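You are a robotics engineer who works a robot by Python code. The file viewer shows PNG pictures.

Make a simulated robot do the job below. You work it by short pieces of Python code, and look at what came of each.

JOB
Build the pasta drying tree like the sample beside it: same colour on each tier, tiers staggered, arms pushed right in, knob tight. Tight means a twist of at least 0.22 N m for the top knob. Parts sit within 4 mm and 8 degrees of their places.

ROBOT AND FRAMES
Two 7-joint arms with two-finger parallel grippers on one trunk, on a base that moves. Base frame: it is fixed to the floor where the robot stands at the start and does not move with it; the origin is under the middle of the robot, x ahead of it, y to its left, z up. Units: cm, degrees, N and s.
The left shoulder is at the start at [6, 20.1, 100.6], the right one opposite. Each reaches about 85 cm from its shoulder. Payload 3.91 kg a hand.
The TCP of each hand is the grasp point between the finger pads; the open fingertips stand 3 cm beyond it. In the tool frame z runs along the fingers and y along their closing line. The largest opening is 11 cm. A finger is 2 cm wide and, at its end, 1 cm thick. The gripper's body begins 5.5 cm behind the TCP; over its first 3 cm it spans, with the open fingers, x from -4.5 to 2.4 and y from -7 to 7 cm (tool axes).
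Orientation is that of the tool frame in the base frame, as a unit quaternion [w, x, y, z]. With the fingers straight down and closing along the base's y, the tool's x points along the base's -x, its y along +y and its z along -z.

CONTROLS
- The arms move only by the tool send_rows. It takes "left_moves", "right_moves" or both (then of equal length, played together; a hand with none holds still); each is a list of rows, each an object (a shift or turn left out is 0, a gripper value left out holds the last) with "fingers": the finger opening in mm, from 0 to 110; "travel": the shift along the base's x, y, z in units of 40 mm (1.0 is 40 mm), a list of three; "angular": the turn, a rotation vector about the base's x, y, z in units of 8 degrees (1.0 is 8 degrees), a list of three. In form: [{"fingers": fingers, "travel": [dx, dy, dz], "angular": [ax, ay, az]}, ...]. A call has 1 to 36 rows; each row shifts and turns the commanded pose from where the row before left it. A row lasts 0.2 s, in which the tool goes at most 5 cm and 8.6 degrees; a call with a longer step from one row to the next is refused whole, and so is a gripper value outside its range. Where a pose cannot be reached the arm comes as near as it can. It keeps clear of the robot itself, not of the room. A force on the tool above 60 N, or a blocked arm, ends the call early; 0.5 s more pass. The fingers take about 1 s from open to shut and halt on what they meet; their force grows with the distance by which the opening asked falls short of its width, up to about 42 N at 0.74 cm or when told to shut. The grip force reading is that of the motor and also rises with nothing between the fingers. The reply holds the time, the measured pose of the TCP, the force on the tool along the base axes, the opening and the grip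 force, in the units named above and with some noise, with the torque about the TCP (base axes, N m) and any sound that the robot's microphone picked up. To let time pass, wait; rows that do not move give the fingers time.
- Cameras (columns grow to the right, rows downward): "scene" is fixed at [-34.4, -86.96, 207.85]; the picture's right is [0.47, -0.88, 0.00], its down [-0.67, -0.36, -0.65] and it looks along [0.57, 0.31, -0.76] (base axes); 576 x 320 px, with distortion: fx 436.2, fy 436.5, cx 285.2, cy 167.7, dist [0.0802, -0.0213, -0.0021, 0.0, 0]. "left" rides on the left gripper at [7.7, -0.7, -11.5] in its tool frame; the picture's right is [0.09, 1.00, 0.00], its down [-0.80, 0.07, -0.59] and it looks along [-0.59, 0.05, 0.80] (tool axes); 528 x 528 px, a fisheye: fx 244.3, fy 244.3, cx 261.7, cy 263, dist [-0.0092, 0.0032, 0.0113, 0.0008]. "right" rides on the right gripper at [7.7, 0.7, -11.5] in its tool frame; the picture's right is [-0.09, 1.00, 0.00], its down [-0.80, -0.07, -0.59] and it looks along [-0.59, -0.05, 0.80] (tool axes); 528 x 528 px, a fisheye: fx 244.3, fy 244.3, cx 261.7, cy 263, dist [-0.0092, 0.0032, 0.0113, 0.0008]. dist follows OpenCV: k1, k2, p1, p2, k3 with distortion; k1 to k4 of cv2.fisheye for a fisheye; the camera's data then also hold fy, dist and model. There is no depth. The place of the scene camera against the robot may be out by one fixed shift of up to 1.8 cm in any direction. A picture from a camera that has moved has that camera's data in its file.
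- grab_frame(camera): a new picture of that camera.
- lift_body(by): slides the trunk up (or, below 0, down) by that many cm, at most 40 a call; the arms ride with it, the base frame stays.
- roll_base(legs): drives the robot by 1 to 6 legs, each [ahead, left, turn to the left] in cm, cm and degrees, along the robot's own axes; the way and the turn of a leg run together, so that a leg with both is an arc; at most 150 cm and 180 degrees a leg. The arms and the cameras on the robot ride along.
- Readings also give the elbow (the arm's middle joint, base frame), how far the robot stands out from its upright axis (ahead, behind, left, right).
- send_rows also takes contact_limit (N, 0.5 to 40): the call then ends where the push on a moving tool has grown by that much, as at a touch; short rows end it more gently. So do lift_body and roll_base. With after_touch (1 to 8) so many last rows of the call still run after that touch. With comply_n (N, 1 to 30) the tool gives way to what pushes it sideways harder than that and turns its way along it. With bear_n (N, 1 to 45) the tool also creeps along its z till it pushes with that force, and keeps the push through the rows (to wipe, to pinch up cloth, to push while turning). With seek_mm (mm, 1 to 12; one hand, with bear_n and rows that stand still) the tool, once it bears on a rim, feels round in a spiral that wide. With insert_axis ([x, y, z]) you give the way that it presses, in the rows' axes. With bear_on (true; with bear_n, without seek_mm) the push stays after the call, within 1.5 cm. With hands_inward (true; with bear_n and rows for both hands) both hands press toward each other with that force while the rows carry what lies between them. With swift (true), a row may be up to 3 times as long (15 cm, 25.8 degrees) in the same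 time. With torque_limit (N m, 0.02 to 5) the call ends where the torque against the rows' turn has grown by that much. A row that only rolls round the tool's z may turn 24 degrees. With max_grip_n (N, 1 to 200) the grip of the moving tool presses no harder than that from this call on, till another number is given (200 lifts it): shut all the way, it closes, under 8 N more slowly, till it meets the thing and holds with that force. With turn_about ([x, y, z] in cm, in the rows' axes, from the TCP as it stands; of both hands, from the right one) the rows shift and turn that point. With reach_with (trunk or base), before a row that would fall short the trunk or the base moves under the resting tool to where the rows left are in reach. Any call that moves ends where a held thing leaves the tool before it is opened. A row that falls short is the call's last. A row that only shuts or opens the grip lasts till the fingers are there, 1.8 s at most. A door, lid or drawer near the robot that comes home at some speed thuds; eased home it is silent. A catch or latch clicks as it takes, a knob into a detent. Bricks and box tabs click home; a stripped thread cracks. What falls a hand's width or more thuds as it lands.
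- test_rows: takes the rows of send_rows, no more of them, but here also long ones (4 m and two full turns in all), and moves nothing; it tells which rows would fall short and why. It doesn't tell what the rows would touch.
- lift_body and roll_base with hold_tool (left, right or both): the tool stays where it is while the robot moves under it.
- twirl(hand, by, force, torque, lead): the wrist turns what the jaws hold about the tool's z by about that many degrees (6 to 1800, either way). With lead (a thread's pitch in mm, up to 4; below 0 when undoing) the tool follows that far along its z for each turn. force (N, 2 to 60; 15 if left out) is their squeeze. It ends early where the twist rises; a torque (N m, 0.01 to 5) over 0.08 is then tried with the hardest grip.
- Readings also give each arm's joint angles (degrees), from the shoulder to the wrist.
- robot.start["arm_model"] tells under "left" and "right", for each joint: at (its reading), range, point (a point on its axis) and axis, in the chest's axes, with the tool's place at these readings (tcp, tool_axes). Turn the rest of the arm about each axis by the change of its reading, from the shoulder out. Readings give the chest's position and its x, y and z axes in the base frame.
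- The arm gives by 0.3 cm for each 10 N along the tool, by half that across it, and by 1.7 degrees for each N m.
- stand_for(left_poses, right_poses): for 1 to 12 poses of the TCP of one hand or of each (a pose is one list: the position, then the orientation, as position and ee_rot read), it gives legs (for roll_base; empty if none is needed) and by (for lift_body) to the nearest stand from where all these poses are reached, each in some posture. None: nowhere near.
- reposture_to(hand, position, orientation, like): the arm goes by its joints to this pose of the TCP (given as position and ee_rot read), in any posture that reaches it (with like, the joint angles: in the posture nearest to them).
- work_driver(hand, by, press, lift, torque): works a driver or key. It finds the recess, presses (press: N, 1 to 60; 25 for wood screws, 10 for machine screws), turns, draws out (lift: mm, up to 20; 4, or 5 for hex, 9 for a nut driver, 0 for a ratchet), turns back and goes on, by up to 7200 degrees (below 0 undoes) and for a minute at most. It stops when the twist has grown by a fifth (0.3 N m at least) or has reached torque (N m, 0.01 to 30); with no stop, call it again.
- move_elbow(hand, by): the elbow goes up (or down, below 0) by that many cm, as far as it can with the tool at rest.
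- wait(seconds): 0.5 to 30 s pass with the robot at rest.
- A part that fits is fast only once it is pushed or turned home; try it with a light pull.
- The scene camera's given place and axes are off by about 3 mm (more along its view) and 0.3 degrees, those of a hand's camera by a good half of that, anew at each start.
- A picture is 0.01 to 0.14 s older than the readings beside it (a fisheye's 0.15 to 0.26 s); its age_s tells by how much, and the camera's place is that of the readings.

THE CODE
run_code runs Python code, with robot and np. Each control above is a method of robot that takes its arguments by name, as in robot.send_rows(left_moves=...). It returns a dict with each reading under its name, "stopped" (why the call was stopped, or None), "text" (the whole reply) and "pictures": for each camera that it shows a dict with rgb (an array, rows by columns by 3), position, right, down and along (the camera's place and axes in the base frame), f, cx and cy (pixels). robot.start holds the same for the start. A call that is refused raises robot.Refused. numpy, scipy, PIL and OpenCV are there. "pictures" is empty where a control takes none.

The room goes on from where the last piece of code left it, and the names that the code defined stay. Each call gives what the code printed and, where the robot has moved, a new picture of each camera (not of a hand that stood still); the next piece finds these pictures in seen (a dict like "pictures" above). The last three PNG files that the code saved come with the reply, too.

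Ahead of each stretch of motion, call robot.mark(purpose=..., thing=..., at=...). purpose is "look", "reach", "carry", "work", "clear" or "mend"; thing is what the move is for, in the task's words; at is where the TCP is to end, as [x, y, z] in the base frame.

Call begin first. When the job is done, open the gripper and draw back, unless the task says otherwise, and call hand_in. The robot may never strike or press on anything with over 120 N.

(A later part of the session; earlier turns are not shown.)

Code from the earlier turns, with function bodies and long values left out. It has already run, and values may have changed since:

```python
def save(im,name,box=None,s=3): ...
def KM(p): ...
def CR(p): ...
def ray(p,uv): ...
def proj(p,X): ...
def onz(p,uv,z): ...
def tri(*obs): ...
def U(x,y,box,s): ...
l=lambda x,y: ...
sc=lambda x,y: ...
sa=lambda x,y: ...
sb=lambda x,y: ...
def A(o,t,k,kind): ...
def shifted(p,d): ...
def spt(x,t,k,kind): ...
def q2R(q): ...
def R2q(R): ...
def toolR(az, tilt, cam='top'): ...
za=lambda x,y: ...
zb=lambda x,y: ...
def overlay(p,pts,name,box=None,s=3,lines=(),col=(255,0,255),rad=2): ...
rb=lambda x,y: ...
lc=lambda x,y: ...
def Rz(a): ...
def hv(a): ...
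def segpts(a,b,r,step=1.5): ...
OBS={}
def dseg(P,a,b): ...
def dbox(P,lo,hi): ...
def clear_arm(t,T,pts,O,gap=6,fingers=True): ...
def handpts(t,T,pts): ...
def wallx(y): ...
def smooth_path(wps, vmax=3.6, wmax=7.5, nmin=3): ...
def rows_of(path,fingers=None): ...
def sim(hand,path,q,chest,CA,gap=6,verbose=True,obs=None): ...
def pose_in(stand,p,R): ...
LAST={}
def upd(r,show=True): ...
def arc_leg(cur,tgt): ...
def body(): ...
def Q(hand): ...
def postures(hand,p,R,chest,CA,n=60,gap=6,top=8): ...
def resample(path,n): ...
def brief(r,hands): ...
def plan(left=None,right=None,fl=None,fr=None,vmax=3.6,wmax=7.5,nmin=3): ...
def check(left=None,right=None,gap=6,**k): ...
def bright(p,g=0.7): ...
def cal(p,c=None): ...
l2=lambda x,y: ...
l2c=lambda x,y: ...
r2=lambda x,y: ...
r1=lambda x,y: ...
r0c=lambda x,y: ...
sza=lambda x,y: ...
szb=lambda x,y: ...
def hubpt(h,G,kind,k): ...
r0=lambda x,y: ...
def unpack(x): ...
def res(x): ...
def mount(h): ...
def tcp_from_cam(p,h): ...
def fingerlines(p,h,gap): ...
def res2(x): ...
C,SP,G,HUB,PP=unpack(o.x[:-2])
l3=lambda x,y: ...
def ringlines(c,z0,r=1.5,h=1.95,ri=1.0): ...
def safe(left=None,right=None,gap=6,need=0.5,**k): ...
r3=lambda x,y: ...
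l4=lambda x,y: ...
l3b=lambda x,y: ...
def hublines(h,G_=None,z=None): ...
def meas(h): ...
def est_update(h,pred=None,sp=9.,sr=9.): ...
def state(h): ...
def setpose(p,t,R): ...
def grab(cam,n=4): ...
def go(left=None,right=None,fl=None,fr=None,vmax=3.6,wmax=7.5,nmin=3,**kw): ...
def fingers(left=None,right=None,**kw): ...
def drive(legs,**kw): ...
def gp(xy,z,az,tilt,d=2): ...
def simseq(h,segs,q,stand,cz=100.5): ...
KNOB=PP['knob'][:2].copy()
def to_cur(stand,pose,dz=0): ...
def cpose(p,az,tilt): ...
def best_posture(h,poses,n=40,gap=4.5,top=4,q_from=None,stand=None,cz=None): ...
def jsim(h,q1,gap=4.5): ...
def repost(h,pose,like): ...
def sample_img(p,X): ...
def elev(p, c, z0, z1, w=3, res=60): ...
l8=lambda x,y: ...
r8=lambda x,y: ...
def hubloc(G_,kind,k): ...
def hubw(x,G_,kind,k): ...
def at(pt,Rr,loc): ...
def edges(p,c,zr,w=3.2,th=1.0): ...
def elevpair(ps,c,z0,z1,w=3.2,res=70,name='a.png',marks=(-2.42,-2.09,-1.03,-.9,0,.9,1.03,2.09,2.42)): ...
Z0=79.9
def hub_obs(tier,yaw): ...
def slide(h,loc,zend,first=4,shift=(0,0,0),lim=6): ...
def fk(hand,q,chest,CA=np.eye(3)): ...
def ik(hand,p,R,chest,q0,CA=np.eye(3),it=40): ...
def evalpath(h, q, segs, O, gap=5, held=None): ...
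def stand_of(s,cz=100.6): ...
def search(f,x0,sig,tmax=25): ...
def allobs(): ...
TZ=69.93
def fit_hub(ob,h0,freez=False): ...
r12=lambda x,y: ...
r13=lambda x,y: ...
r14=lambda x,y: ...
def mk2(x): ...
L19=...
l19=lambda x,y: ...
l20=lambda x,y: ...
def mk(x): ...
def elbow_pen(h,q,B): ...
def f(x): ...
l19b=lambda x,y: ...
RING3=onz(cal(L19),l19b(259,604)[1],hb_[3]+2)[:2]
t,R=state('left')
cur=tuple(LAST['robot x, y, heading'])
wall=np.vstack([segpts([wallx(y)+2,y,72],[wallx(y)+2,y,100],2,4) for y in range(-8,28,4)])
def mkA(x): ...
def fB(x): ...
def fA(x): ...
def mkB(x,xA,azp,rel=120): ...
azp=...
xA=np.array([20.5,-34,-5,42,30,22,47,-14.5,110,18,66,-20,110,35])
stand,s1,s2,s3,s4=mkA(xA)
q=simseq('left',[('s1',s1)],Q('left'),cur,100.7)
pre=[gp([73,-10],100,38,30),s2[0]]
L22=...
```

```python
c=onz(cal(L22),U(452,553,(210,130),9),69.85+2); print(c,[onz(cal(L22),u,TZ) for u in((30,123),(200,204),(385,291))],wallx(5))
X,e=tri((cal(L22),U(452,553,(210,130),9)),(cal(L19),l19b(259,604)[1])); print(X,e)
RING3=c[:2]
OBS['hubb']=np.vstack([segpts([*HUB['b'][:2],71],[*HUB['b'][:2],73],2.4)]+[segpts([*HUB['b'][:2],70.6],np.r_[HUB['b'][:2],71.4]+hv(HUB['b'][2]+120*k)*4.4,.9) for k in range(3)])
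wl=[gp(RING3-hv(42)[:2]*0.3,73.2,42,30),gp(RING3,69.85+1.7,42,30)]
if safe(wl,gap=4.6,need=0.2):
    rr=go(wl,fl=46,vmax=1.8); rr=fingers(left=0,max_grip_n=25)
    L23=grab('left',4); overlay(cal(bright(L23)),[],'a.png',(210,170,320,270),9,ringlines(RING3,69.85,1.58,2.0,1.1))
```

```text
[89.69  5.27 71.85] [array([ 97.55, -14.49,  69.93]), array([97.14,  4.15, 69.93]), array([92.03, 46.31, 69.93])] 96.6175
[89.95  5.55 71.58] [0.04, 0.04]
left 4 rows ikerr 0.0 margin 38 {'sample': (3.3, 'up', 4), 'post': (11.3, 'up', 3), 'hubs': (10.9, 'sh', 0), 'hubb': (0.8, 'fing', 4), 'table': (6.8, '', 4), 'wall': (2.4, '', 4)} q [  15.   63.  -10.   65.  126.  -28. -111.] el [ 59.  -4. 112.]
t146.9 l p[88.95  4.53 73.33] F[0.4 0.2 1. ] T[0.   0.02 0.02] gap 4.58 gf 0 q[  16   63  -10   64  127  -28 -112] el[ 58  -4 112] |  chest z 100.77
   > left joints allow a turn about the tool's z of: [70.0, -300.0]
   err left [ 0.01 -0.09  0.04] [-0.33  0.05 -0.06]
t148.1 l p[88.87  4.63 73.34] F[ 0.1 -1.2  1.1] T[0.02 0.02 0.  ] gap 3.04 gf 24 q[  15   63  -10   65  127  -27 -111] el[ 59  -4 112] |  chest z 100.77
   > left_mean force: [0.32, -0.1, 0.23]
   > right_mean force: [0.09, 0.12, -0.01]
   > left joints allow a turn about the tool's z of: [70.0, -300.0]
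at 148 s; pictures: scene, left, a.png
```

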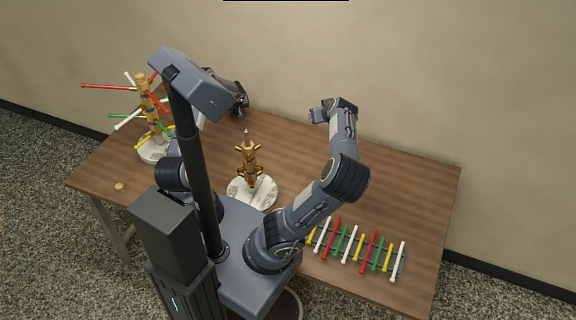

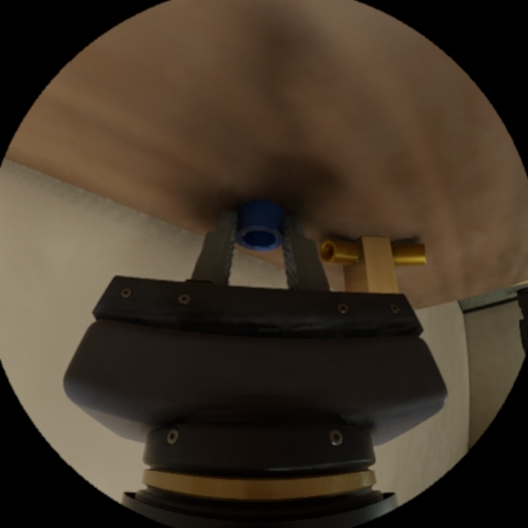

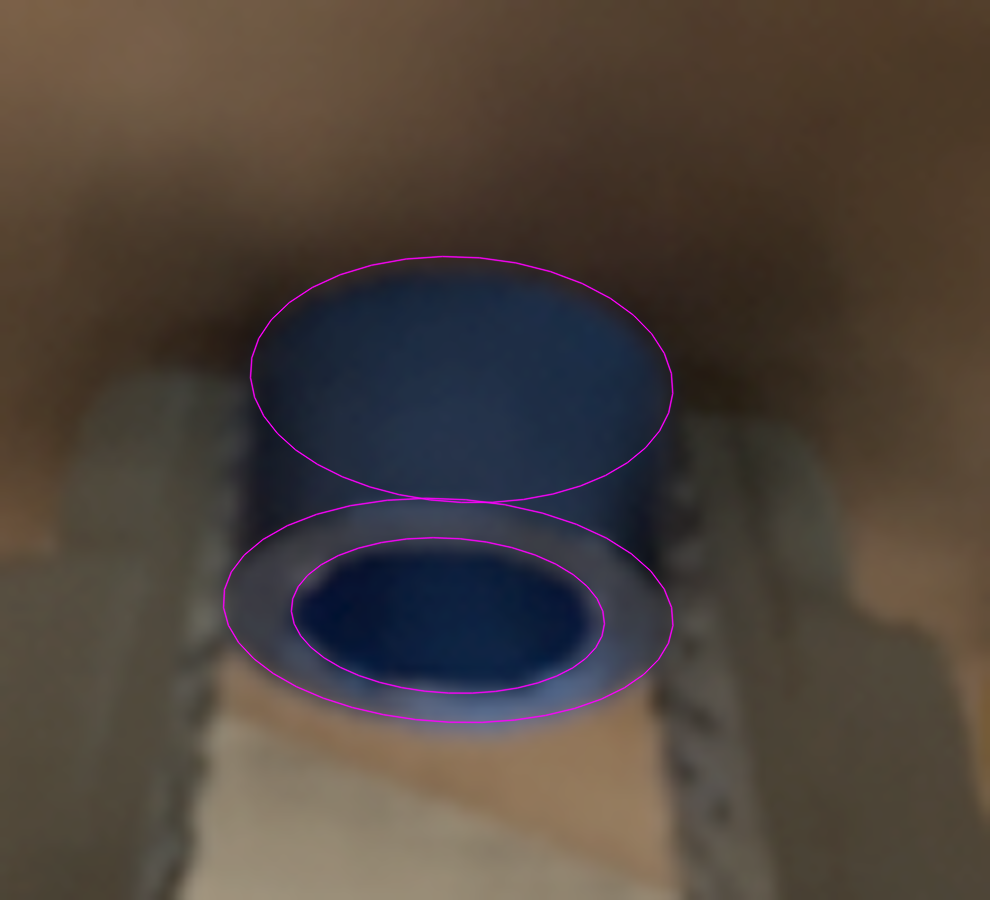

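```python
t,R=state('left'); RLocL=R.T@(np.r_[RING3+hv(42)[:2]*0.08,69.85]-t); print(RLocL); RLocL[1]=0
POST=np.array([51.35,-26.65]); Rl=Rz(-20)@R
wl=[(t+[-0.7,-0.7,5],R),(np.array([68,-18,108.]),toolR(35,30,'under')),at([*POST+[2,1],109.3],Rl,RLocL),at([*POST,109],Rl,RLocL),at([*POST,107.2],Rl,RLocL)]
if safe(wl,gap=3.1,need=0.8):
    robot.mark(purpose='carry',thing='third spacer ring',at=at([*POST,99],Rl,RLocL)[0].round(1).tolist())
    rr=go(wl)
    R24=grab('right',5); L24=grab('left',5); elevpair([L24,R24],POST,101,112,4,75,marks=(-1.55,0,1.55))
    for p in(L24,R24): print(edges(p,POST,(102,104),th=1.5),edges(p,POST,(107.3,107.6),th=3),sep='\n')
```

```text
[0.78 0.03 3.56]
left 22 rows ikerr 0.0 margin 24 {'sample': (3.3, 'up', 0), 'post': (1.0, 'fing', 22), 'hubs': (8.5, 'fing', 22), 'hubb': (1.4, 'fing', 0), 'table': (6.8, '', 0), 'wall': (2.4, '', 0)} q [-43.  -2.  16. 116. 140. -83. -87.] el [ 29.  -2. 132.]
t153.7 l p[ 50.47 -27.25 110.96] F[ 0.2  0.1 -0.6] T[ 0.   -0.02 -0.01] gap 3.04 gf 24 q[-42  -2  17 116 140 -84 -88] el[ 29  -2 132] |  chest z 100.8
   > left joints allow a turn about the tool's z of: [80.0, -260.0]
   err left [ 0.24 -0.14  0.3 ] [-0.14  0.14  0.05]
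left az 205.0 D 13.3
right az 278.4 D 30.1
[(-0.93, 5.7), (-0.3, 3.0), (0.78, 4.5), (1.09, 5.5)]
[(-1.35, 9.7), (-1.3, 12.0), (-1.25, 8.4), (1.74, 20.5), (2.68, 3.6), (2.75, 4.0), (2.8, 3.4)]
[(-1.03, 1.8), (-0.88, 14.5), (-0.72, 3.3), (-0.46, 10.9), (-0.3, 1.6), (0.62, 11.8), (0.78, 2.1), (1.18, 9.8), (3.04, 1.5), (3.16, 1.6)]
[(-2.59, 13.8), (-1.71, 5.2), (-1.57, 30.6), (-1.43, 7.0), (-0.62, 3.6), (0.03, 3.4), (0.99, 3.8), (1.06, 3.8)]
at 154 s; pictures: scene, left, a.png
```

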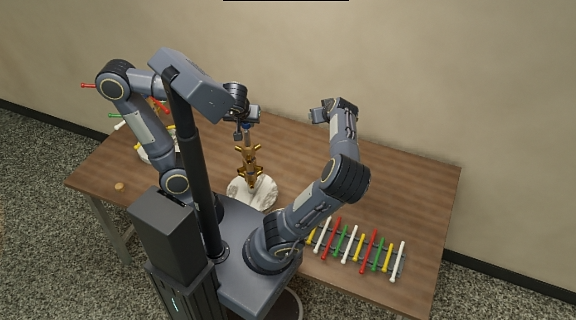

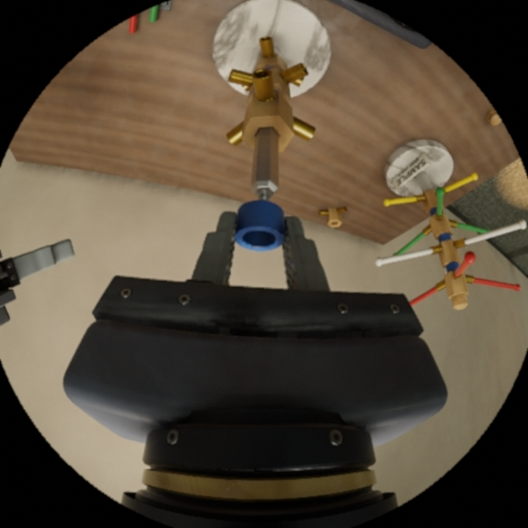

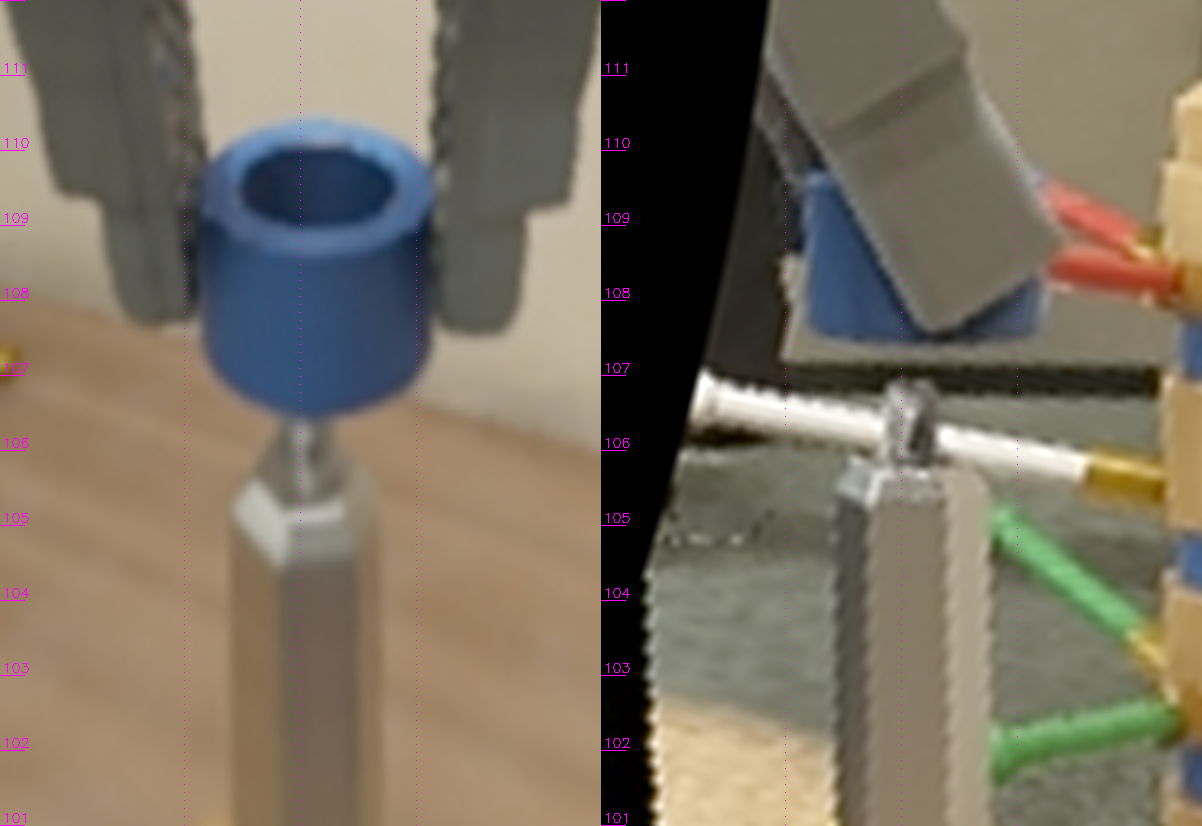

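```python
rr=slide('left',RLocL,Z0+19,first=4,shift=(-0.19,0.065,0),lim=7)
```

```text
t156.3 l p[ 50.07 -27.17 106.98] F[ 5.2 -0.2  1.5] T[-0.02 -0.09 -0.02] gap 3.04 gf 24 q[-42  -1  17 123 139 -77 -83] el[ 29  -3 132] |  chest z 100.8
   > left joints allow a turn about the tool's z of: [90.0, -250.0]
   err left [-0.24 -0.02 -0.02] [-0.02 -0.38  0.05]
t159.2 l p[ 50.11 -27.07 102.27] F[1.9 0.4 1.7] T[ 0.02 -0.03 -0.02] gap 3.04 gf 23 q[-41   3  16 129 136 -70 -76] el[ 31  -4 133] |  chest z 100.8
   > left joints allow a turn about the tool's z of: [90.0, -240.0]
   > stopped in row 8 (left hand): the force on the tool changed by as much as was asked; the commanded pose now lies on the row's line, as far along as the tool got
   at left [ 50.26 -27.1  102.32] short [ 0.08 -0.03 -0.25]
bottom at [ 51.28 -26.7   98.85] expected 98.9
at 159 s; pictures: scene, left
```

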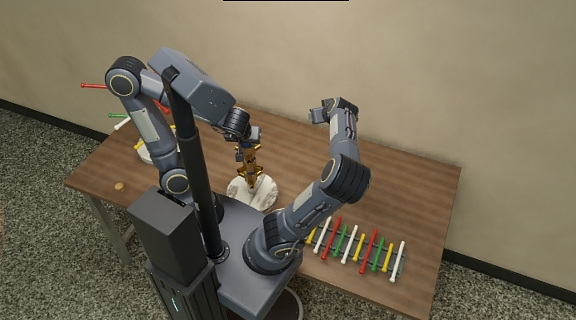

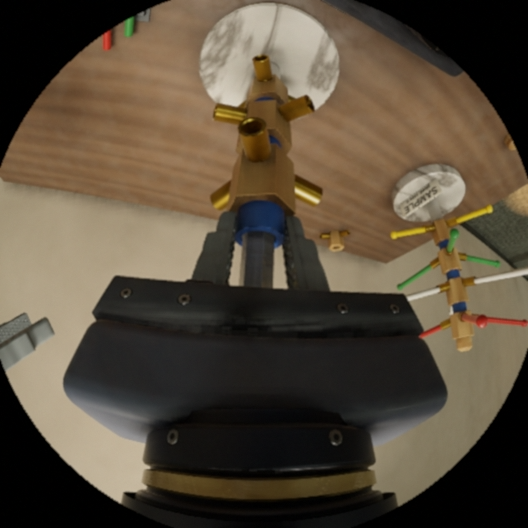

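```python
t,R=state('left'); robot.mark(purpose='clear',thing='third spacer ring',at=(t+[0,0,8]).round(1).tolist())
rr=fingers(left=62); del OBS['hubb']
l22=lambda x,y:(L22,(x,y))
overlay(cal(bright(L22)),[],'a.png',(300,180,415,275),10,hublines(HUB['b']))
B=body(); cur=tuple(LAST['robot x, y, heading']); O2=np.vstack([allobs(),wall])
def mkB(x,azp):
    azb=HUB['b'][2]-90; tb=x[0]
    s5=[(t+[0,0,8]-hv(22)*1.5,R),(x[1:4],toolR(x[4],tb,'under')),gp(HUB['b'][:2]-hv(azb)[:2]*3,TZ+8.5,azb,tb),gp(HUB['b'],TZ+4.15,azb,tb)]
    s6=[gp(HUB['b'][:2]-hv(azb)[:2]*2,TZ+9,azb,tb),(x[5:8],toolR(x[8],tb,'under')),gp(POST,114.5,azp,tb)]
    return s5,s6,[gp(POST,105,azp,tb)]
def fB(x):
    s5,s6,s7=mkB(x,azp)
    if not(10<x[0]<50): return 1e3,None
    c,i=evalpath('left',Q('left'),[(s5[:1],B,False),(s5[1:],B,True),(s6,B,True),(s7,B,False)],O2,5.5)
    return (c+elbow_pen('left',i['q'],B),i) if i else (c,i)
azp=64.2; xB1=search(fB,[34,72,-12,106,40,68,-14,106,68],[4,4,4,4,12,4,4,4,12],25)
azp=-55.8; xB2=search(fB,[40,69,-15,109,20,71,-15,100,10],[4,4,4,4,12,4,4,4,18],25)
```

```text
t160.0 l p[ 50.16 -27.13 102.33] F[0.8 0.8 1.1] T[ 0.   -0.02  0.03] gap 6.26 gf 0 q[-41   2  16 129 136 -70 -76] el[ 31  -4 133] |  chest z 100.8
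   > left_mean force: [0.4, -0.37, 0.68]
   > right_mean force: [-0.16, -0.05, -0.01]
   > left joints allow a turn about the tool's z of: [90.0, -240.0]
683 tries cost 66.2 [ 22.1  70.9 -11.1 107.9  37.6  73.5 -14.6 104.  101.8] {'n': 54, 'mg': 10, 'jump': 8, 'cl': 1.8, 'q': array([-57,  10,  -8, 110, 150, -88, -54])}
571 tries cost 62.7 [ 41.6  69.8 -19.4 110.4  52.5  68.8 -12.4  95.5 -33.1] {'n': 60, 'mg': 18, 'jump': 9, 'cl': 2.0, 'q': array([ -2, -25,  13, 134,  17,  44, -50])}
at 160 s; pictures: scene, left, a.png
```

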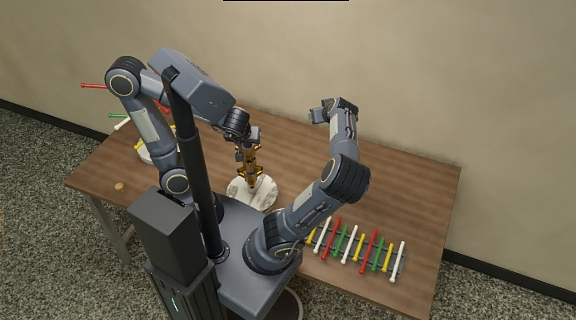

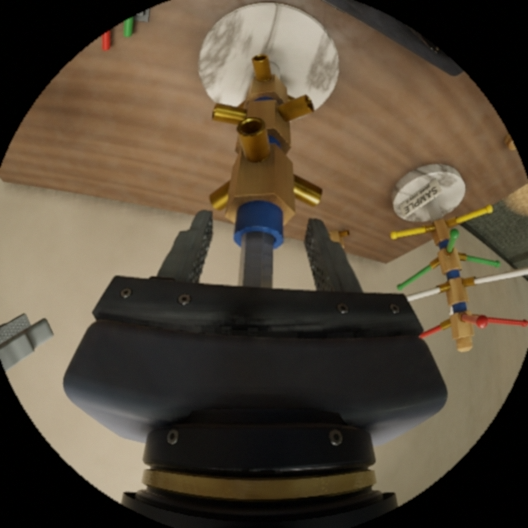

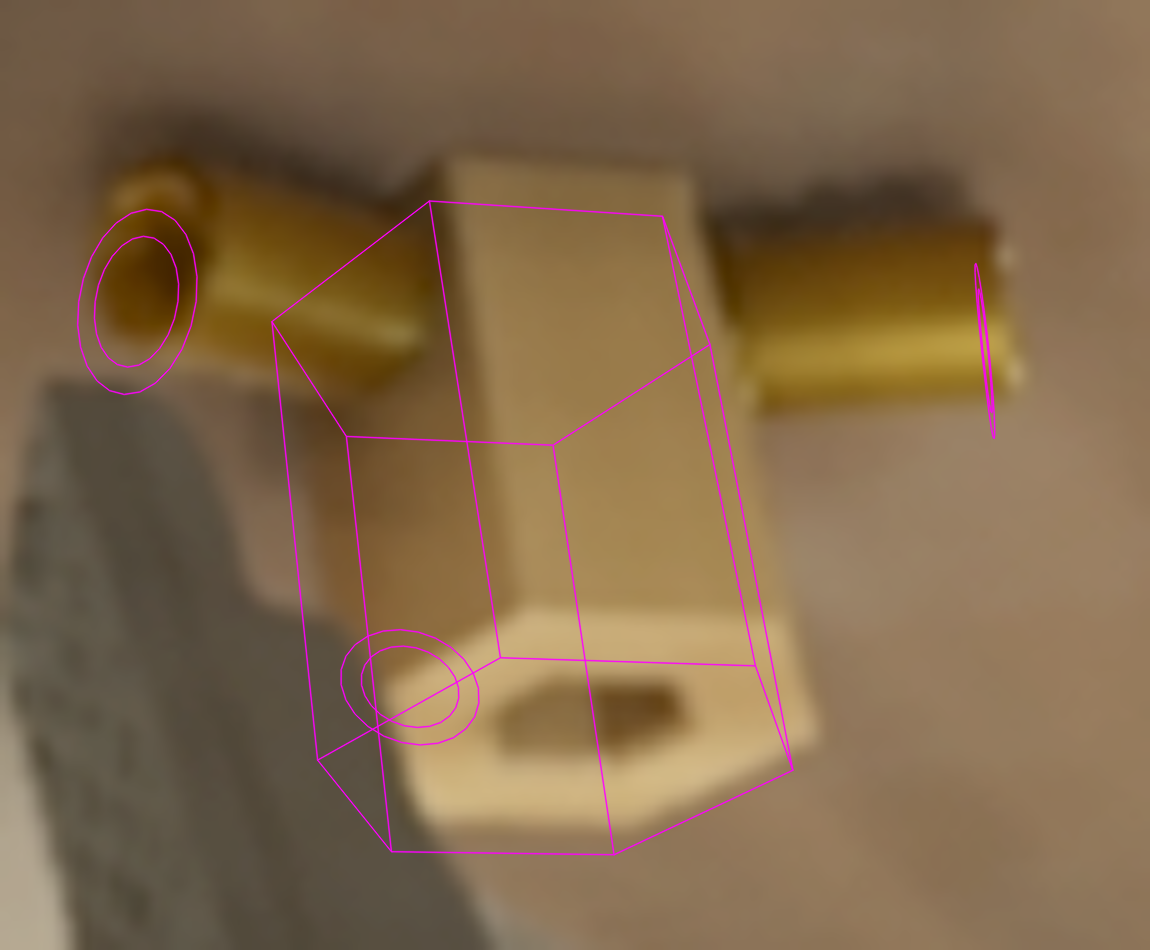

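```python
l22=lambda x,y:(L22,U(x,y,(300,180),10))
hb_=fit_hub([('m',1,l22(155,255)),('m',0,l22(1008,310)),('vt',0,l22(780,617)),('vt',1,l22(522,605)),('vt',-1,l22(820,738)),('vt',-2,l22(630,828)),('vb',0,l22(688,175)),('vb',1,l22(445,155)),('top',0,l22(594,716))],HUB['b'],True)
HUB['b']=hb_[:3]
def mkB(x):
    azb=HUB['b'][2]-90; tb=x[0]; stand=tuple(x[9:12])
    s5=[(t+[0,0,8]-hv(22)*1.5,R),(x[1:4],toolR(x[4],tb,'under')),gp(HUB['b'][:2]-hv(azb)[:2]*3,TZ+8.5,azb,tb),gp(HUB['b'],TZ+4.15,azb,tb)]
    s6=[gp(HUB['b'][:2]-hv(azb)[:2]*2,TZ+9,azb,tb),(x[5:8],toolR(x[8],tb,'under'))]
    s7=[gp(POST+[2,2],115,-55.8,tb),gp(POST,114.5,-55.8,tb)]
    s8=[gp(POST,105,-55.8,tb)]
    s9=[gp(POST,114,-55.8,tb),(x[12:15],toolR(x[15],10,'under')),gp(KNOB+[-1,0],85,x[16],0),gp(KNOB,71.7,x[16],0)]
    return stand,s5,s6,s7,s8,s9
def fB(x):
    stand,s5,s6,s7,s8,s9=mkB(x); BK=stand_of(stand,100.7)
    if not(10<x[0]<50) or x[7]<114 or stand[1]>-18: return 1e3,None
    c,i=evalpath('left',Q('left'),[(s5[:1],B,False),(s5[1:],B,True),(s6,B,True),(s7,BK,True),(s8,BK,False),(s9[:1],BK,False),(s9[1:],BK,True)],O2,5.0)
    return (c+elbow_pen('left',i['q'],BK),i) if i else (c,i)
xB=search(fB,[38,70,-17,109,45,72,-16,115,10,3,-26,0,35,-8,112,-20,0],[3,3,3,3,10,3,3,2,14,2,2,4,3,3,3,14,14],60)
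```

```text
fit [ 86.02  14.79 169.19  69.73] res [-0.03 -0.28  0.08 -0.11  0.19  0.46  0.34  0.65 -0.34 -0.67  0.45 -0.92 -0.47 -0.22  0.42  0.05 -0.84  0.85]
1178 tries cost 109.2 [ 41.4  56.9 -29.3 120.7  39.5  89.7 -27.5 114.7 -14.   11.6 -18.3  13.6  34.2  -9.9 106.7 -69.6  14. ] {'n': 96, 'mg': 2, 'jump': 9, 'cl': 2.0, 'q': array([  93,   68,   73,  133,   79,  -75, -138])}
at 160 s; pictures: none, as the robot has not moved
```

```python
for stand in[(-8,-28,0),(-5,-20,0),(0,-28,0),(-5,-25,15)]:
    for az in(0,40,-30):
        print(stand,az,end=''); q=best_posture('left',[gp(KNOB+[-3,-8],100,az,0),gp(KNOB+[-1.5,0],85,az,0),gp(KNOB,71.7,az,0)],n=10,top=1,stand=stand,cz=100.7)
        if q is None: print()
```

```text
(-8, -28, 0) 0  s23 [ 48   1  26 100 -20  72 -17] -> [ 51  40  12  96 -40  37 -12] mg 43 (1.8, 'fore') jump 5
(-8, -28, 0) 40  s18 [-13   2 -36 100 -18  71  22] -> [ 22  43 -30  96  10  31 -10] mg 44 (0.7, 'body') jump 6
(-8, -28, 0) -30  s24 [-25   2 -49 100 -18  71 -49] -> [ 18  45 -36  96  18  32 -86] mg 44 (1.8, 'fore') jump 7
(-5, -20, 0) 0  s24 [ 14  -6   4 113 -20  71  -4] -> [ 28  36 -11 112 -27  22 -12] mg 36 (1.8, 'fore') jump 6
(-5, -20, 0) 40  s18 [ 14  -6   4 113 -20  71  36] -> [ 29  36 -11 112 -27  22  28] mg 36 (0.7, 'body') jump 6
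(-5, -20, 0) -30  s24 [ 23  -6  12 113 -20  71 -35] -> [ 33  36  -5 112 -35  24 -36] mg 36 (1.8, 'fore') jump 6
(0, -28, 0) 0  s24 [ 42 -11  10 112 -16  70 -28] -> [ 49  33  -3 109 -27  25 -27] mg 39 (1.8, 'fore') jump 6
(0, -28, 0) 40  s19 [ 54 -12  20 112 -13  69  10] -> [ 55  33   6 109 -37  27  20] mg 39 (0.7, 'body') jump 5
(0, -28, 0) -30  s25 [ 43 -11  11 112 -16  70 -58] -> [ 49  33  -2 109 -28  25 -56] mg 39 (1.8, 'fore') jump 6
(-5, -25, 15) 0  s24 [-62  39 -94 100  23  73 -50] -> [-13  61 -55  97  46  38 -70] mg 42 (1.8, 'fore') jump 7
(-5, -25, 15) 40  s19 [-42  13 -49 100 -11  70  22] -> [ -1  50 -34  97  13  31  -6] mg 45 (0.7, 'body') jump 6
(-5, -25, 15) -30  s24 [ -2   9  -2 100 -21  72 -39] -> [ 15  46 -10  97 -22  32 -48] mg 43 (1.8, 'fore') jump 5
at 160 s; pictures: none, as the robot has not moved
```

```python
SK=(-3,-28,0); BK=stand_of(SK,100.7)
def mkB(x):
    azb=HUB['b'][2]-90; tb=x[0]
    s5=[(t+[0,0,8]-hv(22)*1.5,R),(x[1:4],toolR(x[4],tb,'under')),gp(HUB['b'][:2]-hv(azb)[:2]*3,TZ+8.5,azb,tb),gp(HUB['b'],TZ+4.15,azb,tb)]
    s6=[gp(HUB['b'][:2]-hv(azb)[:2]*2,TZ+9,azb,tb),(x[9:12],toolR(x[12],tb,'under')),(x[5:8],toolR(x[8],tb,'under'))]
    s7=[gp(POST+[1,2],115,-55.8,tb),gp(POST,114.5,-55.8,tb)]
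    return s5,s6,s7,[gp(POST,105,-55.8,tb)]
def fB(x):
    s5,s6,s7,s8=mkB(x)
    if not(10<x[0]<50) or x[7]<116 or x[6]>-12: return 1e3,None
    c,i=evalpath('left',Q('left'),[(s5[:1],B,False),(s5[1:],B,True),(s6,B,True),(s7,BK,True),(s8,BK,False)],O2,5.0)
    return (c+elbow_pen('left',i['q'],BK)+0.15*abs(i['q'][4]),i) if i else (c,i)
xB=search(fB,[38,68,-19,110,45,74,-20,117,-30,78,-8,95,30],[3,3,3,3,10,3,3,2,14,3,3,4,14],45)
s5,s6,s7,s8=mkB(xB); OBS['wall']=wall
q=simseq('left',[('s5',s5),('s6',s6)],Q('left'),cur,100.7); q=simseq('left',[('s7',s7),('s8',s8)],q,SK,100.7); del OBS['wall']
```

```text
1224 tries cost 61.3 [ 45.9  53.6 -25.5 121.7  19.4  74.2 -15.3 116.6 -59.5  80.7 -14.2  84.4  -3. ] {'n': 67, 'mg': 23, 'jump': 10, 'cl': 2.4, 'q': array([ -2,  24,  21,  94,   3,  34, -44])}
   s5 27 e0.0 mg (23, 4) jump 9 {'sample': (3.7, 'up'), 'post': (1.0, 'fing'), 'hubs': (0.9, 'fing'), 'wall': (3.5, 'body')} [ 15  68 -14  57 111 -50 -69]
   s6 24 e0.0 mg (41, 4) jump 10 {'sample': (3.7, 'up'), 'post': (10.3, 'up'), 'hubs': (10.0, 'up'), 'wall': (3.4, 'body')} [ 19  11  16  79  18  67 -67]
   s7 8 e0.0 mg (48, 6) jump 5 {'sample': (10.1, 'cam'), 'post': (6.2, 'fing'), 'hubs': (14.0, 'fing'), 'wall': (45.7, 'fing')} [ -7  21  20  81   1  49 -37]
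   s8 5 e0.0 mg (58, 4) jump 5 {'sample': (11.4, 'cam'), 'post': (1.0, 'fing'), 'hubs': (4.7, 'fing'), 'wall': (45.4, 'body')} [ -2  24  20  94   3  34 -44]
at 160 s; pictures: none, as the robot has not moved
```

```python
cands=[]
for v in([42,60,-21,114,30],[42,62,-19,112,35],[44,58,-22,116,25],[42,64,-16,110,30]):
    x=xB.copy(); x[:5]=v; c,i=fB(x); print(v,c,i); cands.append((c,x))
c,x=min(cands,key=lambda a:a[0]); 
if c<xB.size+52: xB=x
s5,s6,s7,s8=mkB(xB); tb=xB[0]
if safe(s5[:-1],gap=6.2,need=0.8):
    robot.mark(purpose='reach',thing='fourth hub',at=s5[-1][0].round(1).tolist())
    rr=go(s5[:-1],fl=66)
    L25=grab('left',4); overlay(cal(bright(L25)),[],'a.png',(185,110,345,230),8,hublines(HUB['b']))
```

```text
[42, 60, -21, 114, 30] 65.65649616171899 {'n': 64, 'mg': 23, 'jump': 10, 'cl': 1.8, 'q': array([-27,  25, -12,  91,  20,  40, -55])}
[42, 62, -19, 112, 35] 66.28669706829359 {'n': 64, 'mg': 23, 'jump': 10, 'cl': 1.7, 'q': array([-27,  25, -12,  91,  20,  40, -55])}
[44, 58, -22, 116, 25] 64.36175478559588 {'n': 65, 'mg': 23, 'jump': 10, 'cl': 1.9, 'q': array([-14,  24,   5,  92,  12,  37, -50])}
[42, 64, -16, 110, 30] 67.38147477803709 {'n': 64, 'mg': 23, 'jump': 10, 'cl': 1.6, 'q': array([-26,  24, -10,  91,  19,  40, -54])}
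left 24 rows ikerr 0.0 margin 23 {'sample': (4.0, 'body', 18), 'post': (1.7, 'body', 0), 'hubs': (1.6, 'fing', 0), 'table': (9.8, '', 24), 'wall': (4.0, '', 24)} q [ 11.  61. -14.  62. 114. -52. -70.] el [ 58.  -6. 114.]
t165.9 l p[85.36 10.57 79.96] F[ 0.2 -0.7  0.4] T[ 0.02 -0.03 -0.01] gap 6.67 gf 0 q[ 11  61 -13  63 113 -52 -70] el[ 58  -6 114] |  chest z 100.78
   > left joints allow a turn about the tool's z of: [100.0, -260.0]
   err left [0.16 0.14 0.08] [ 0.35 -0.1   0.05]
at 166 s; pictures: scene, left, a.png
```

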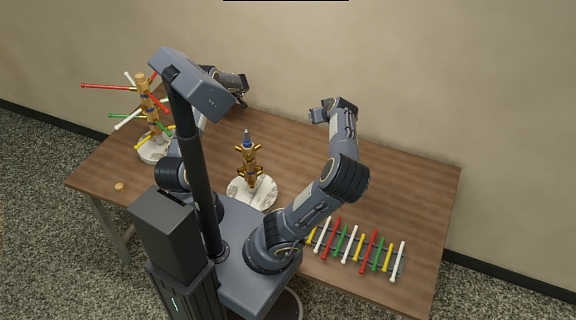

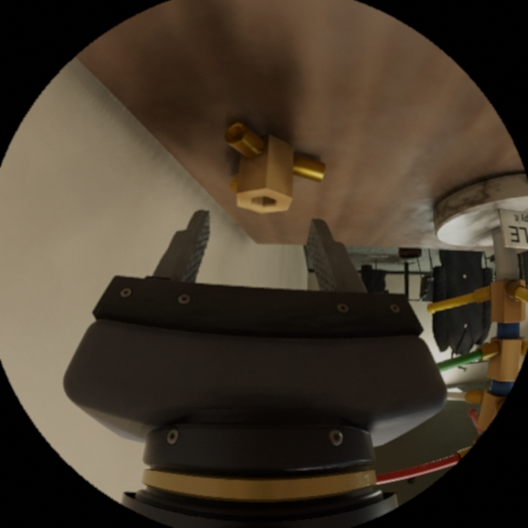

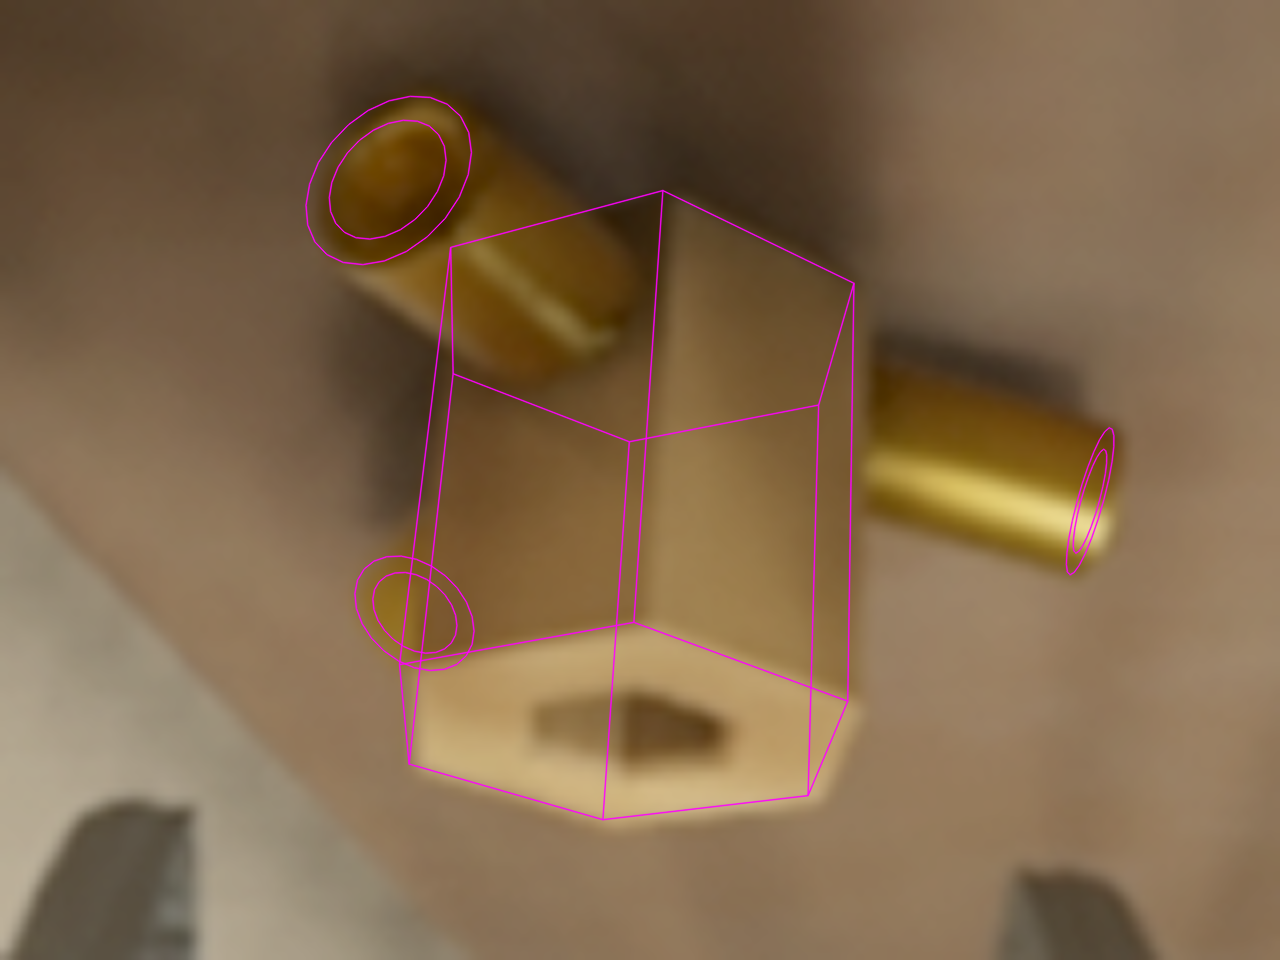

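```python
l25=lambda x,y:(L25,U(x,y,(185,110),8))
hb_=fit_hub([('m',1,l25(397,178)),('m',0,l25(1100,502)),('vt',0,l25(645,625)),('vt',1,l25(408,667)),('vt',-1,l25(862,705)),('vt',-2,l25(820,803)),('vt',2,l25(413,768)),('vt',3,l25(612,828)),('vb',0,l25(675,197)),('top',0,l25(631,732))],HUB['b'],True)
HUB['b']=hb_[:3]; azb=hb_[2]-90
wl=[gp(hb_[:2]-hv(azb)[:2]*0.6,hb_[3]+5.4,azb,tb),gp(hb_[:2],hb_[3]+4.2,azb,tb)]
if safe(wl,gap=6.6,need=1):
    rr=go(wl,vmax=1.8); rr=fingers(left=0,max_grip_n=25)
    L26=grab('left',5); overlay(cal(bright(L26)),[],'a.png',(185,135,355,265),8,hublines(hb_[:3],z=hb_[3]))
    if 4.05<LAST['left_finger_gap']<4.3:
        t,R=state('left'); s6[0]=(t+[-0.3,-1.5,5],R)
        if safe(s6,gap=4.2,need=1.5):
            robot.mark(purpose='carry',thing='fourth hub',at=s8[0][0].round(1).tolist())
            rr=go(s6)
```

```text
fit [ 85.89  14.84 227.02  69.96] res [-26.66  29.93 -14.86 -32.04   1.77   0.41   1.29  -0.18   0.28   0.61  -0.7   -0.13   0.51  -0.43  -0.72  -0.67   1.29  -0.12  -0.17   0.55]
left 11 rows ikerr 23.6 margin 2 {'sample': (4.6, 'up', 3), 'post': (8.9, 'up', 7), 'hubs': (4.8, 'up', 8), 'table': (-9.1, '', 11), 'wall': (0.1, '', 6)} q [  24.  105.  -11.    4.  129. -113.  -79.] el [59. -8. 88.]
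left hand would fall short: row 7, 8, 9, 10 (row 7: joint 4 at its end (1 is at the shoulder); short by 0.8 cm and 7.0 degrees; no clear posture reaches the last pose from here; it does with the base 20.0 cm ahead and 0.0 to the left; with reach_with the robot looks for a place from which the rows are in reach)
at 166 s; pictures: scene
```

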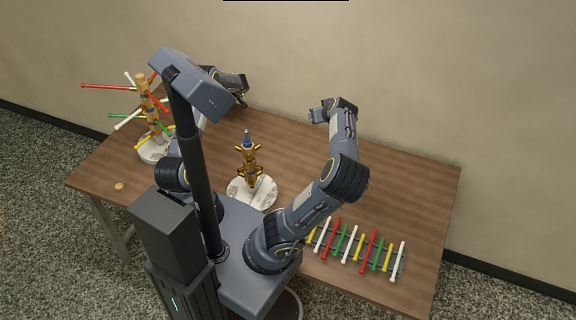

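```python
hb_=fit_hub([('m',1,l25(397,178)),('m',0,l25(1100,502)),('vt',1,l25(645,625)),('vt',2,l25(408,667)),('vt',0,l25(862,705)),('vt',-1,l25(820,803)),('vt',3,l25(413,768)),('vt',4,l25(612,828)),('vb',1,l25(675,197)),('top',0,l25(631,732))],[86,14.8,169],True)
HUB['b']=hb_[:3]; azb=hb_[2]-90
wl=[gp(hb_[:2]-hv(azb)[:2]*0.6,hb_[3]+5.4,azb,tb),gp(hb_[:2],hb_[3]+4.2,azb,tb)]
if abs(hb_[2]-169)<4 and safe(wl,gap=6.6,need=1):
    rr=go(wl,vmax=1.8); rr=fingers(left=0,max_grip_n=25)
    L26=grab('left',5); overlay(cal(bright(L26)),[],'a.png',(185,135,355,265),8,hublines(hb_[:3],z=hb_[3]))
    if 4.05<LAST['left_finger_gap']<4.3:
        t,R=state('left'); s6[0]=(t+[-0.3,-1.5,5],R)
        if safe(s6,gap=4.2,need=1.5):
            robot.mark(purpose='carry',thing='fourth hub',at=s8[0][0].round(1).tolist())
            rr=go(s6)
```

```text
fit [ 85.89  14.7  169.12  70.02] res [ 0.04  0.07  0.2   0.3   0.15  0.17  0.13  0.16 -0.21  0.1  -0.16 -0.35  0.54  0.   -0.03 -0.51 -0.13 -0.76 -0.51  0.55]
left 4 rows ikerr 0.0 margin 51 {'sample': (3.5, 'up', 4), 'post': (10.3, 'up', 0), 'hubs': (10.3, 'up', 4), 'table': (5.6, '', 4), 'wall': (3.4, '', 3)} q [ 16.  66. -14.  58. 112. -49. -71.] el [ 60.  -5. 111.]
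t167.5 l p[85.45 13.47 75.7 ] F[ 0.1 -0.2  0.2] T[0.01 0.01 0.  ] gap 6.67 gf 0 q[ 16  66 -13  58 112 -49 -71] el[ 59  -5 111] |  chest z 100.78
   > left joints allow a turn about the tool's z of: [100.0, -260.0]
   err left [-0.17  0.11  0.07] [ 0.03  0.35 -0.1 ]
t168.8 l p[85.49 13.47 75.7 ] F[ 0.  -0.4  0.6] T[ 0.04 -0.05  0.01] gap 4.17 gf 22 q[ 16  66 -13  58 112 -49 -71] el[ 59  -5 111] |  chest z 100.78
   > left_mean force: [0.05, -0.12, 0.11]
   > right_mean force: [-0.11, -0.15, 0.2]
   > left joints allow a turn about the tool's z of: [100.0, -260.0]
left 24 rows ikerr 0.0 margin 42 {'sample': (3.4, 'up', 0), 'post': (10.8, 'up', 0), 'hubs': (10.2, 'cam', 13), 'table': (5.7, '', 0), 'wall': (3.4, '', 0)} q [  3.  10.  -3.  79.  21.  69. -69.] el [ 36.  -4. 132.]
t174.7 l p[ 74.07 -15.23 116.57] F[ 0.1  0.2 -0.8] T[0.   0.   0.03] gap 4.17 gf 22 q[  4  11  -2  78  21  70 -68] el[ 36  -4 132] |  chest z 100.9
   > left joints allow a turn about the tool's z of: [100.0, -240.0]
   err left [-0.1  -0.06 -0.02] [-0.15  0.36  0.03]
at 175 s; pictures: scene, left, a.png
```

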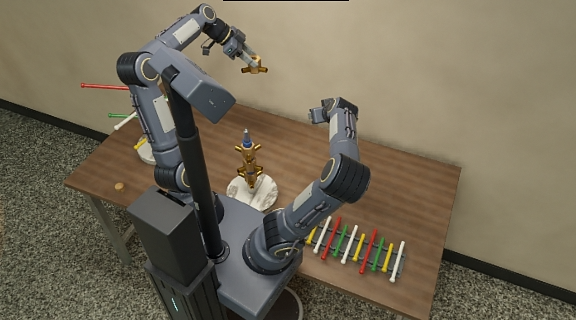

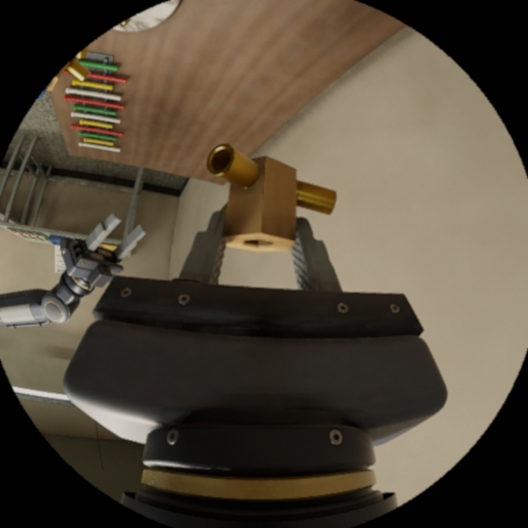

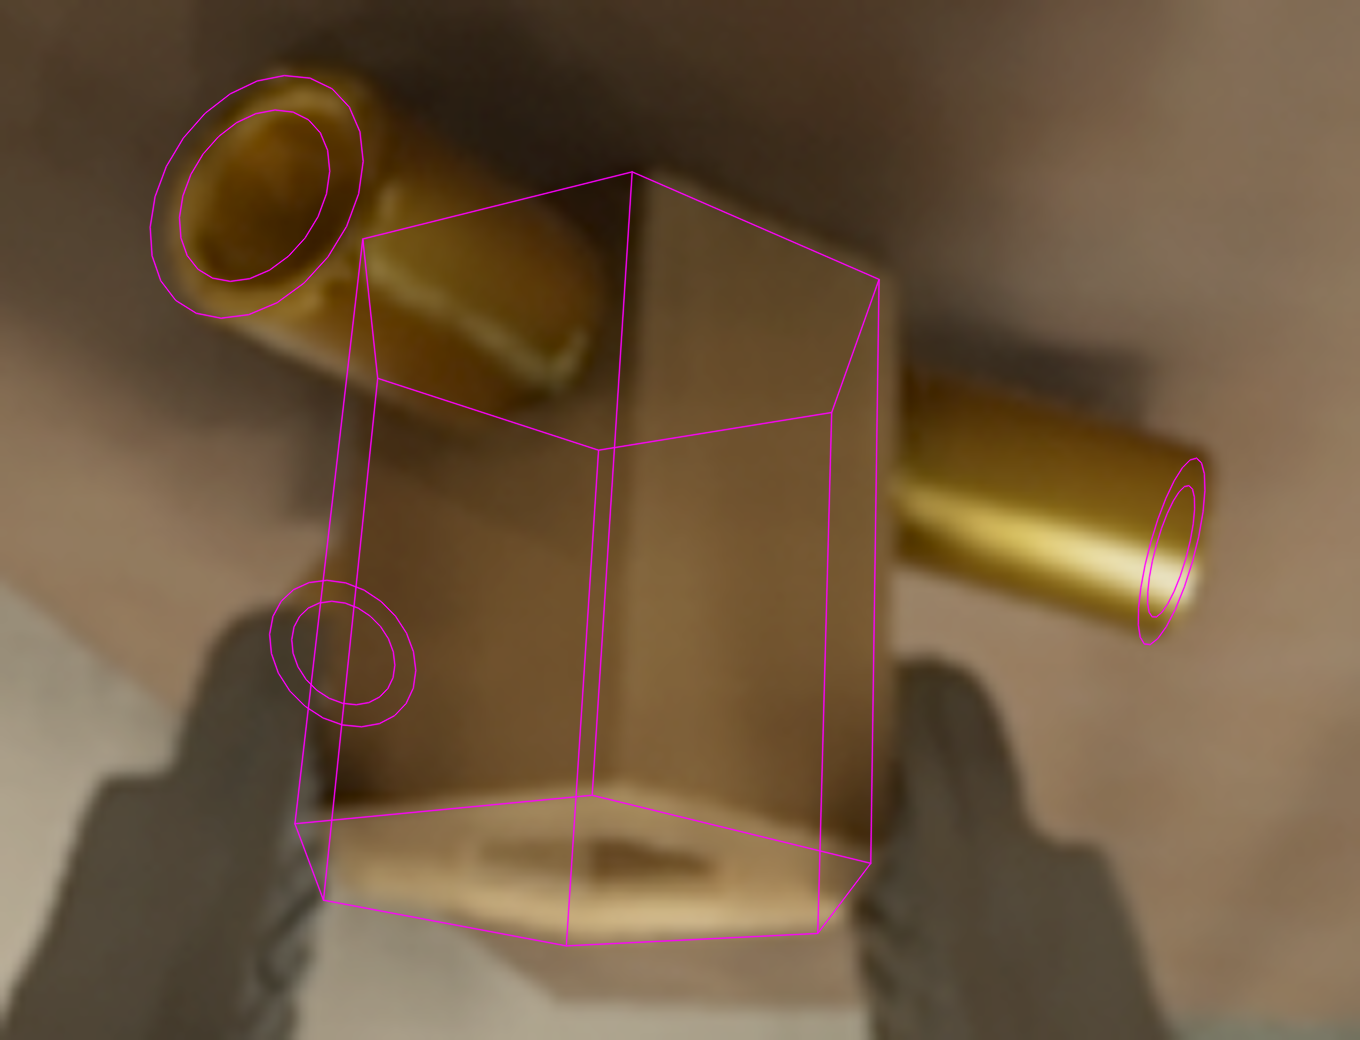

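```python
l26=lambda x,y:(L26,U(x,y,(185,135),8))
hx=fit_hub([('m',1,l26(276,192)),('m',0,l26(1182,543)),('vt',1,l26(616,780)),('vt',2,l26(322,808)),('vt',0,l26(890,848)),('vb',1,l26(652,163)),('vb',0,l26(895,275))],hb_[:3],True)
t0_,R0_=L26['tcp'],L26['R']; HL=R0_.T@(np.r_[(hx[:2]+hb_[:2])/2,(hx[3]+hb_[3])/2]-t0_); azt=np.degrees(np.arctan2(R0_[1,2],R0_[0,2])); print(HL,hx[2]-azt); HL[1]=0
Rl=Rz(-55.8-azt)@R0_
rr=drive([arc_leg(LAST['robot x, y, heading'],SK)])
POST=np.array([51.32,-26.68])
wl=[at([*POST+[-0.5,2],110],Rl,HL),at([*POST,109.5],Rl,HL),at([*POST,107.3],Rl,HL)]
if safe(wl,gap=4.2,need=1):
    rr=go(wl)
    R27=grab('right',5); L27=grab('left',5); elevpair([L27,R27],POST,101,114,5.2,60)
    for p in(L27,R27): print(edges(p,POST,(102,104),th=2),edges(p,POST,(109.7,110.2),th=3),sep='\n')
```

```text
fit [ 85.75  14.89 169.67  69.86] res [ 0.35 -0.28  0.25 -0.21 -0.19 -0.02 -0.12  0.22 -0.14 -0.01 -0.09  0.59 -0.01 -0.2 ]
[ 3.03 -0.05  5.14] 90.39478828887886
t176.8 l p[ 48.88  -4.49 116.74] F[-0.9  0.3 -0.9] T[ 0.01  0.03 -0.01] gap 4.17 gf 22 q[  4  10  -2  78  21  70 -68] el[  9   4 132] | r p[ 43.52 -37.13 110.24] F[ 0.7  0.3 -0.4] T[-0.04  0.01  0.02] gap 6.20 gf 0 q[ 47   8  66 109   2  33 -38] el[  7 -63 131] |  chest z 100.94
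[-2.78, -27.81, -0.1]
left 9 rows ikerr 0.0 margin 46 {'sample': (10.5, 'cam', 3), 'post': (3.5, 'fing', 9), 'hubs': (11.2, 'fing', 9)} q [-18.  20.   4.  85.   8.  46. -43.] el [ 15.  -0. 132.]
t179.4 l p[ 50.65 -25.6  113.32] F[-0.4 -0.4 -0.5] T[-0.02  0.03  0.01] gap 4.17 gf 22 q[-17  20   5  85   8  46 -43] el[ 15   0 132] |  chest z 100.94
   > left joints allow a turn about the tool's z of: [170.0, -240.0]
   err left [ 0.14 -0.08  0.23] [-0.07 -0.18 -0.  ]
left az 125.8 D 14.8
right az 229.4 D 26.8
[(-0.82, 7.0), (0.12, 3.1), (1.0, 8.3)]
[(-2.36, 14.1), (-2.3, 12.9), (2.17, 6.3), (2.38, 7.7), (2.42, 7.6), (2.49, 6.4)]
[(-1.03, 19.8), (-0.86, 8.5), (0.19, 7.6), (0.9, 10.5)]
[(-2.22, 9.2), (-2.1, 5.8), (-1.99, 3.7), (0.83, 3.2), (2.39, 24.7), (2.55, 3.0)]
at 179 s; pictures: scene, right, left, a.png
```

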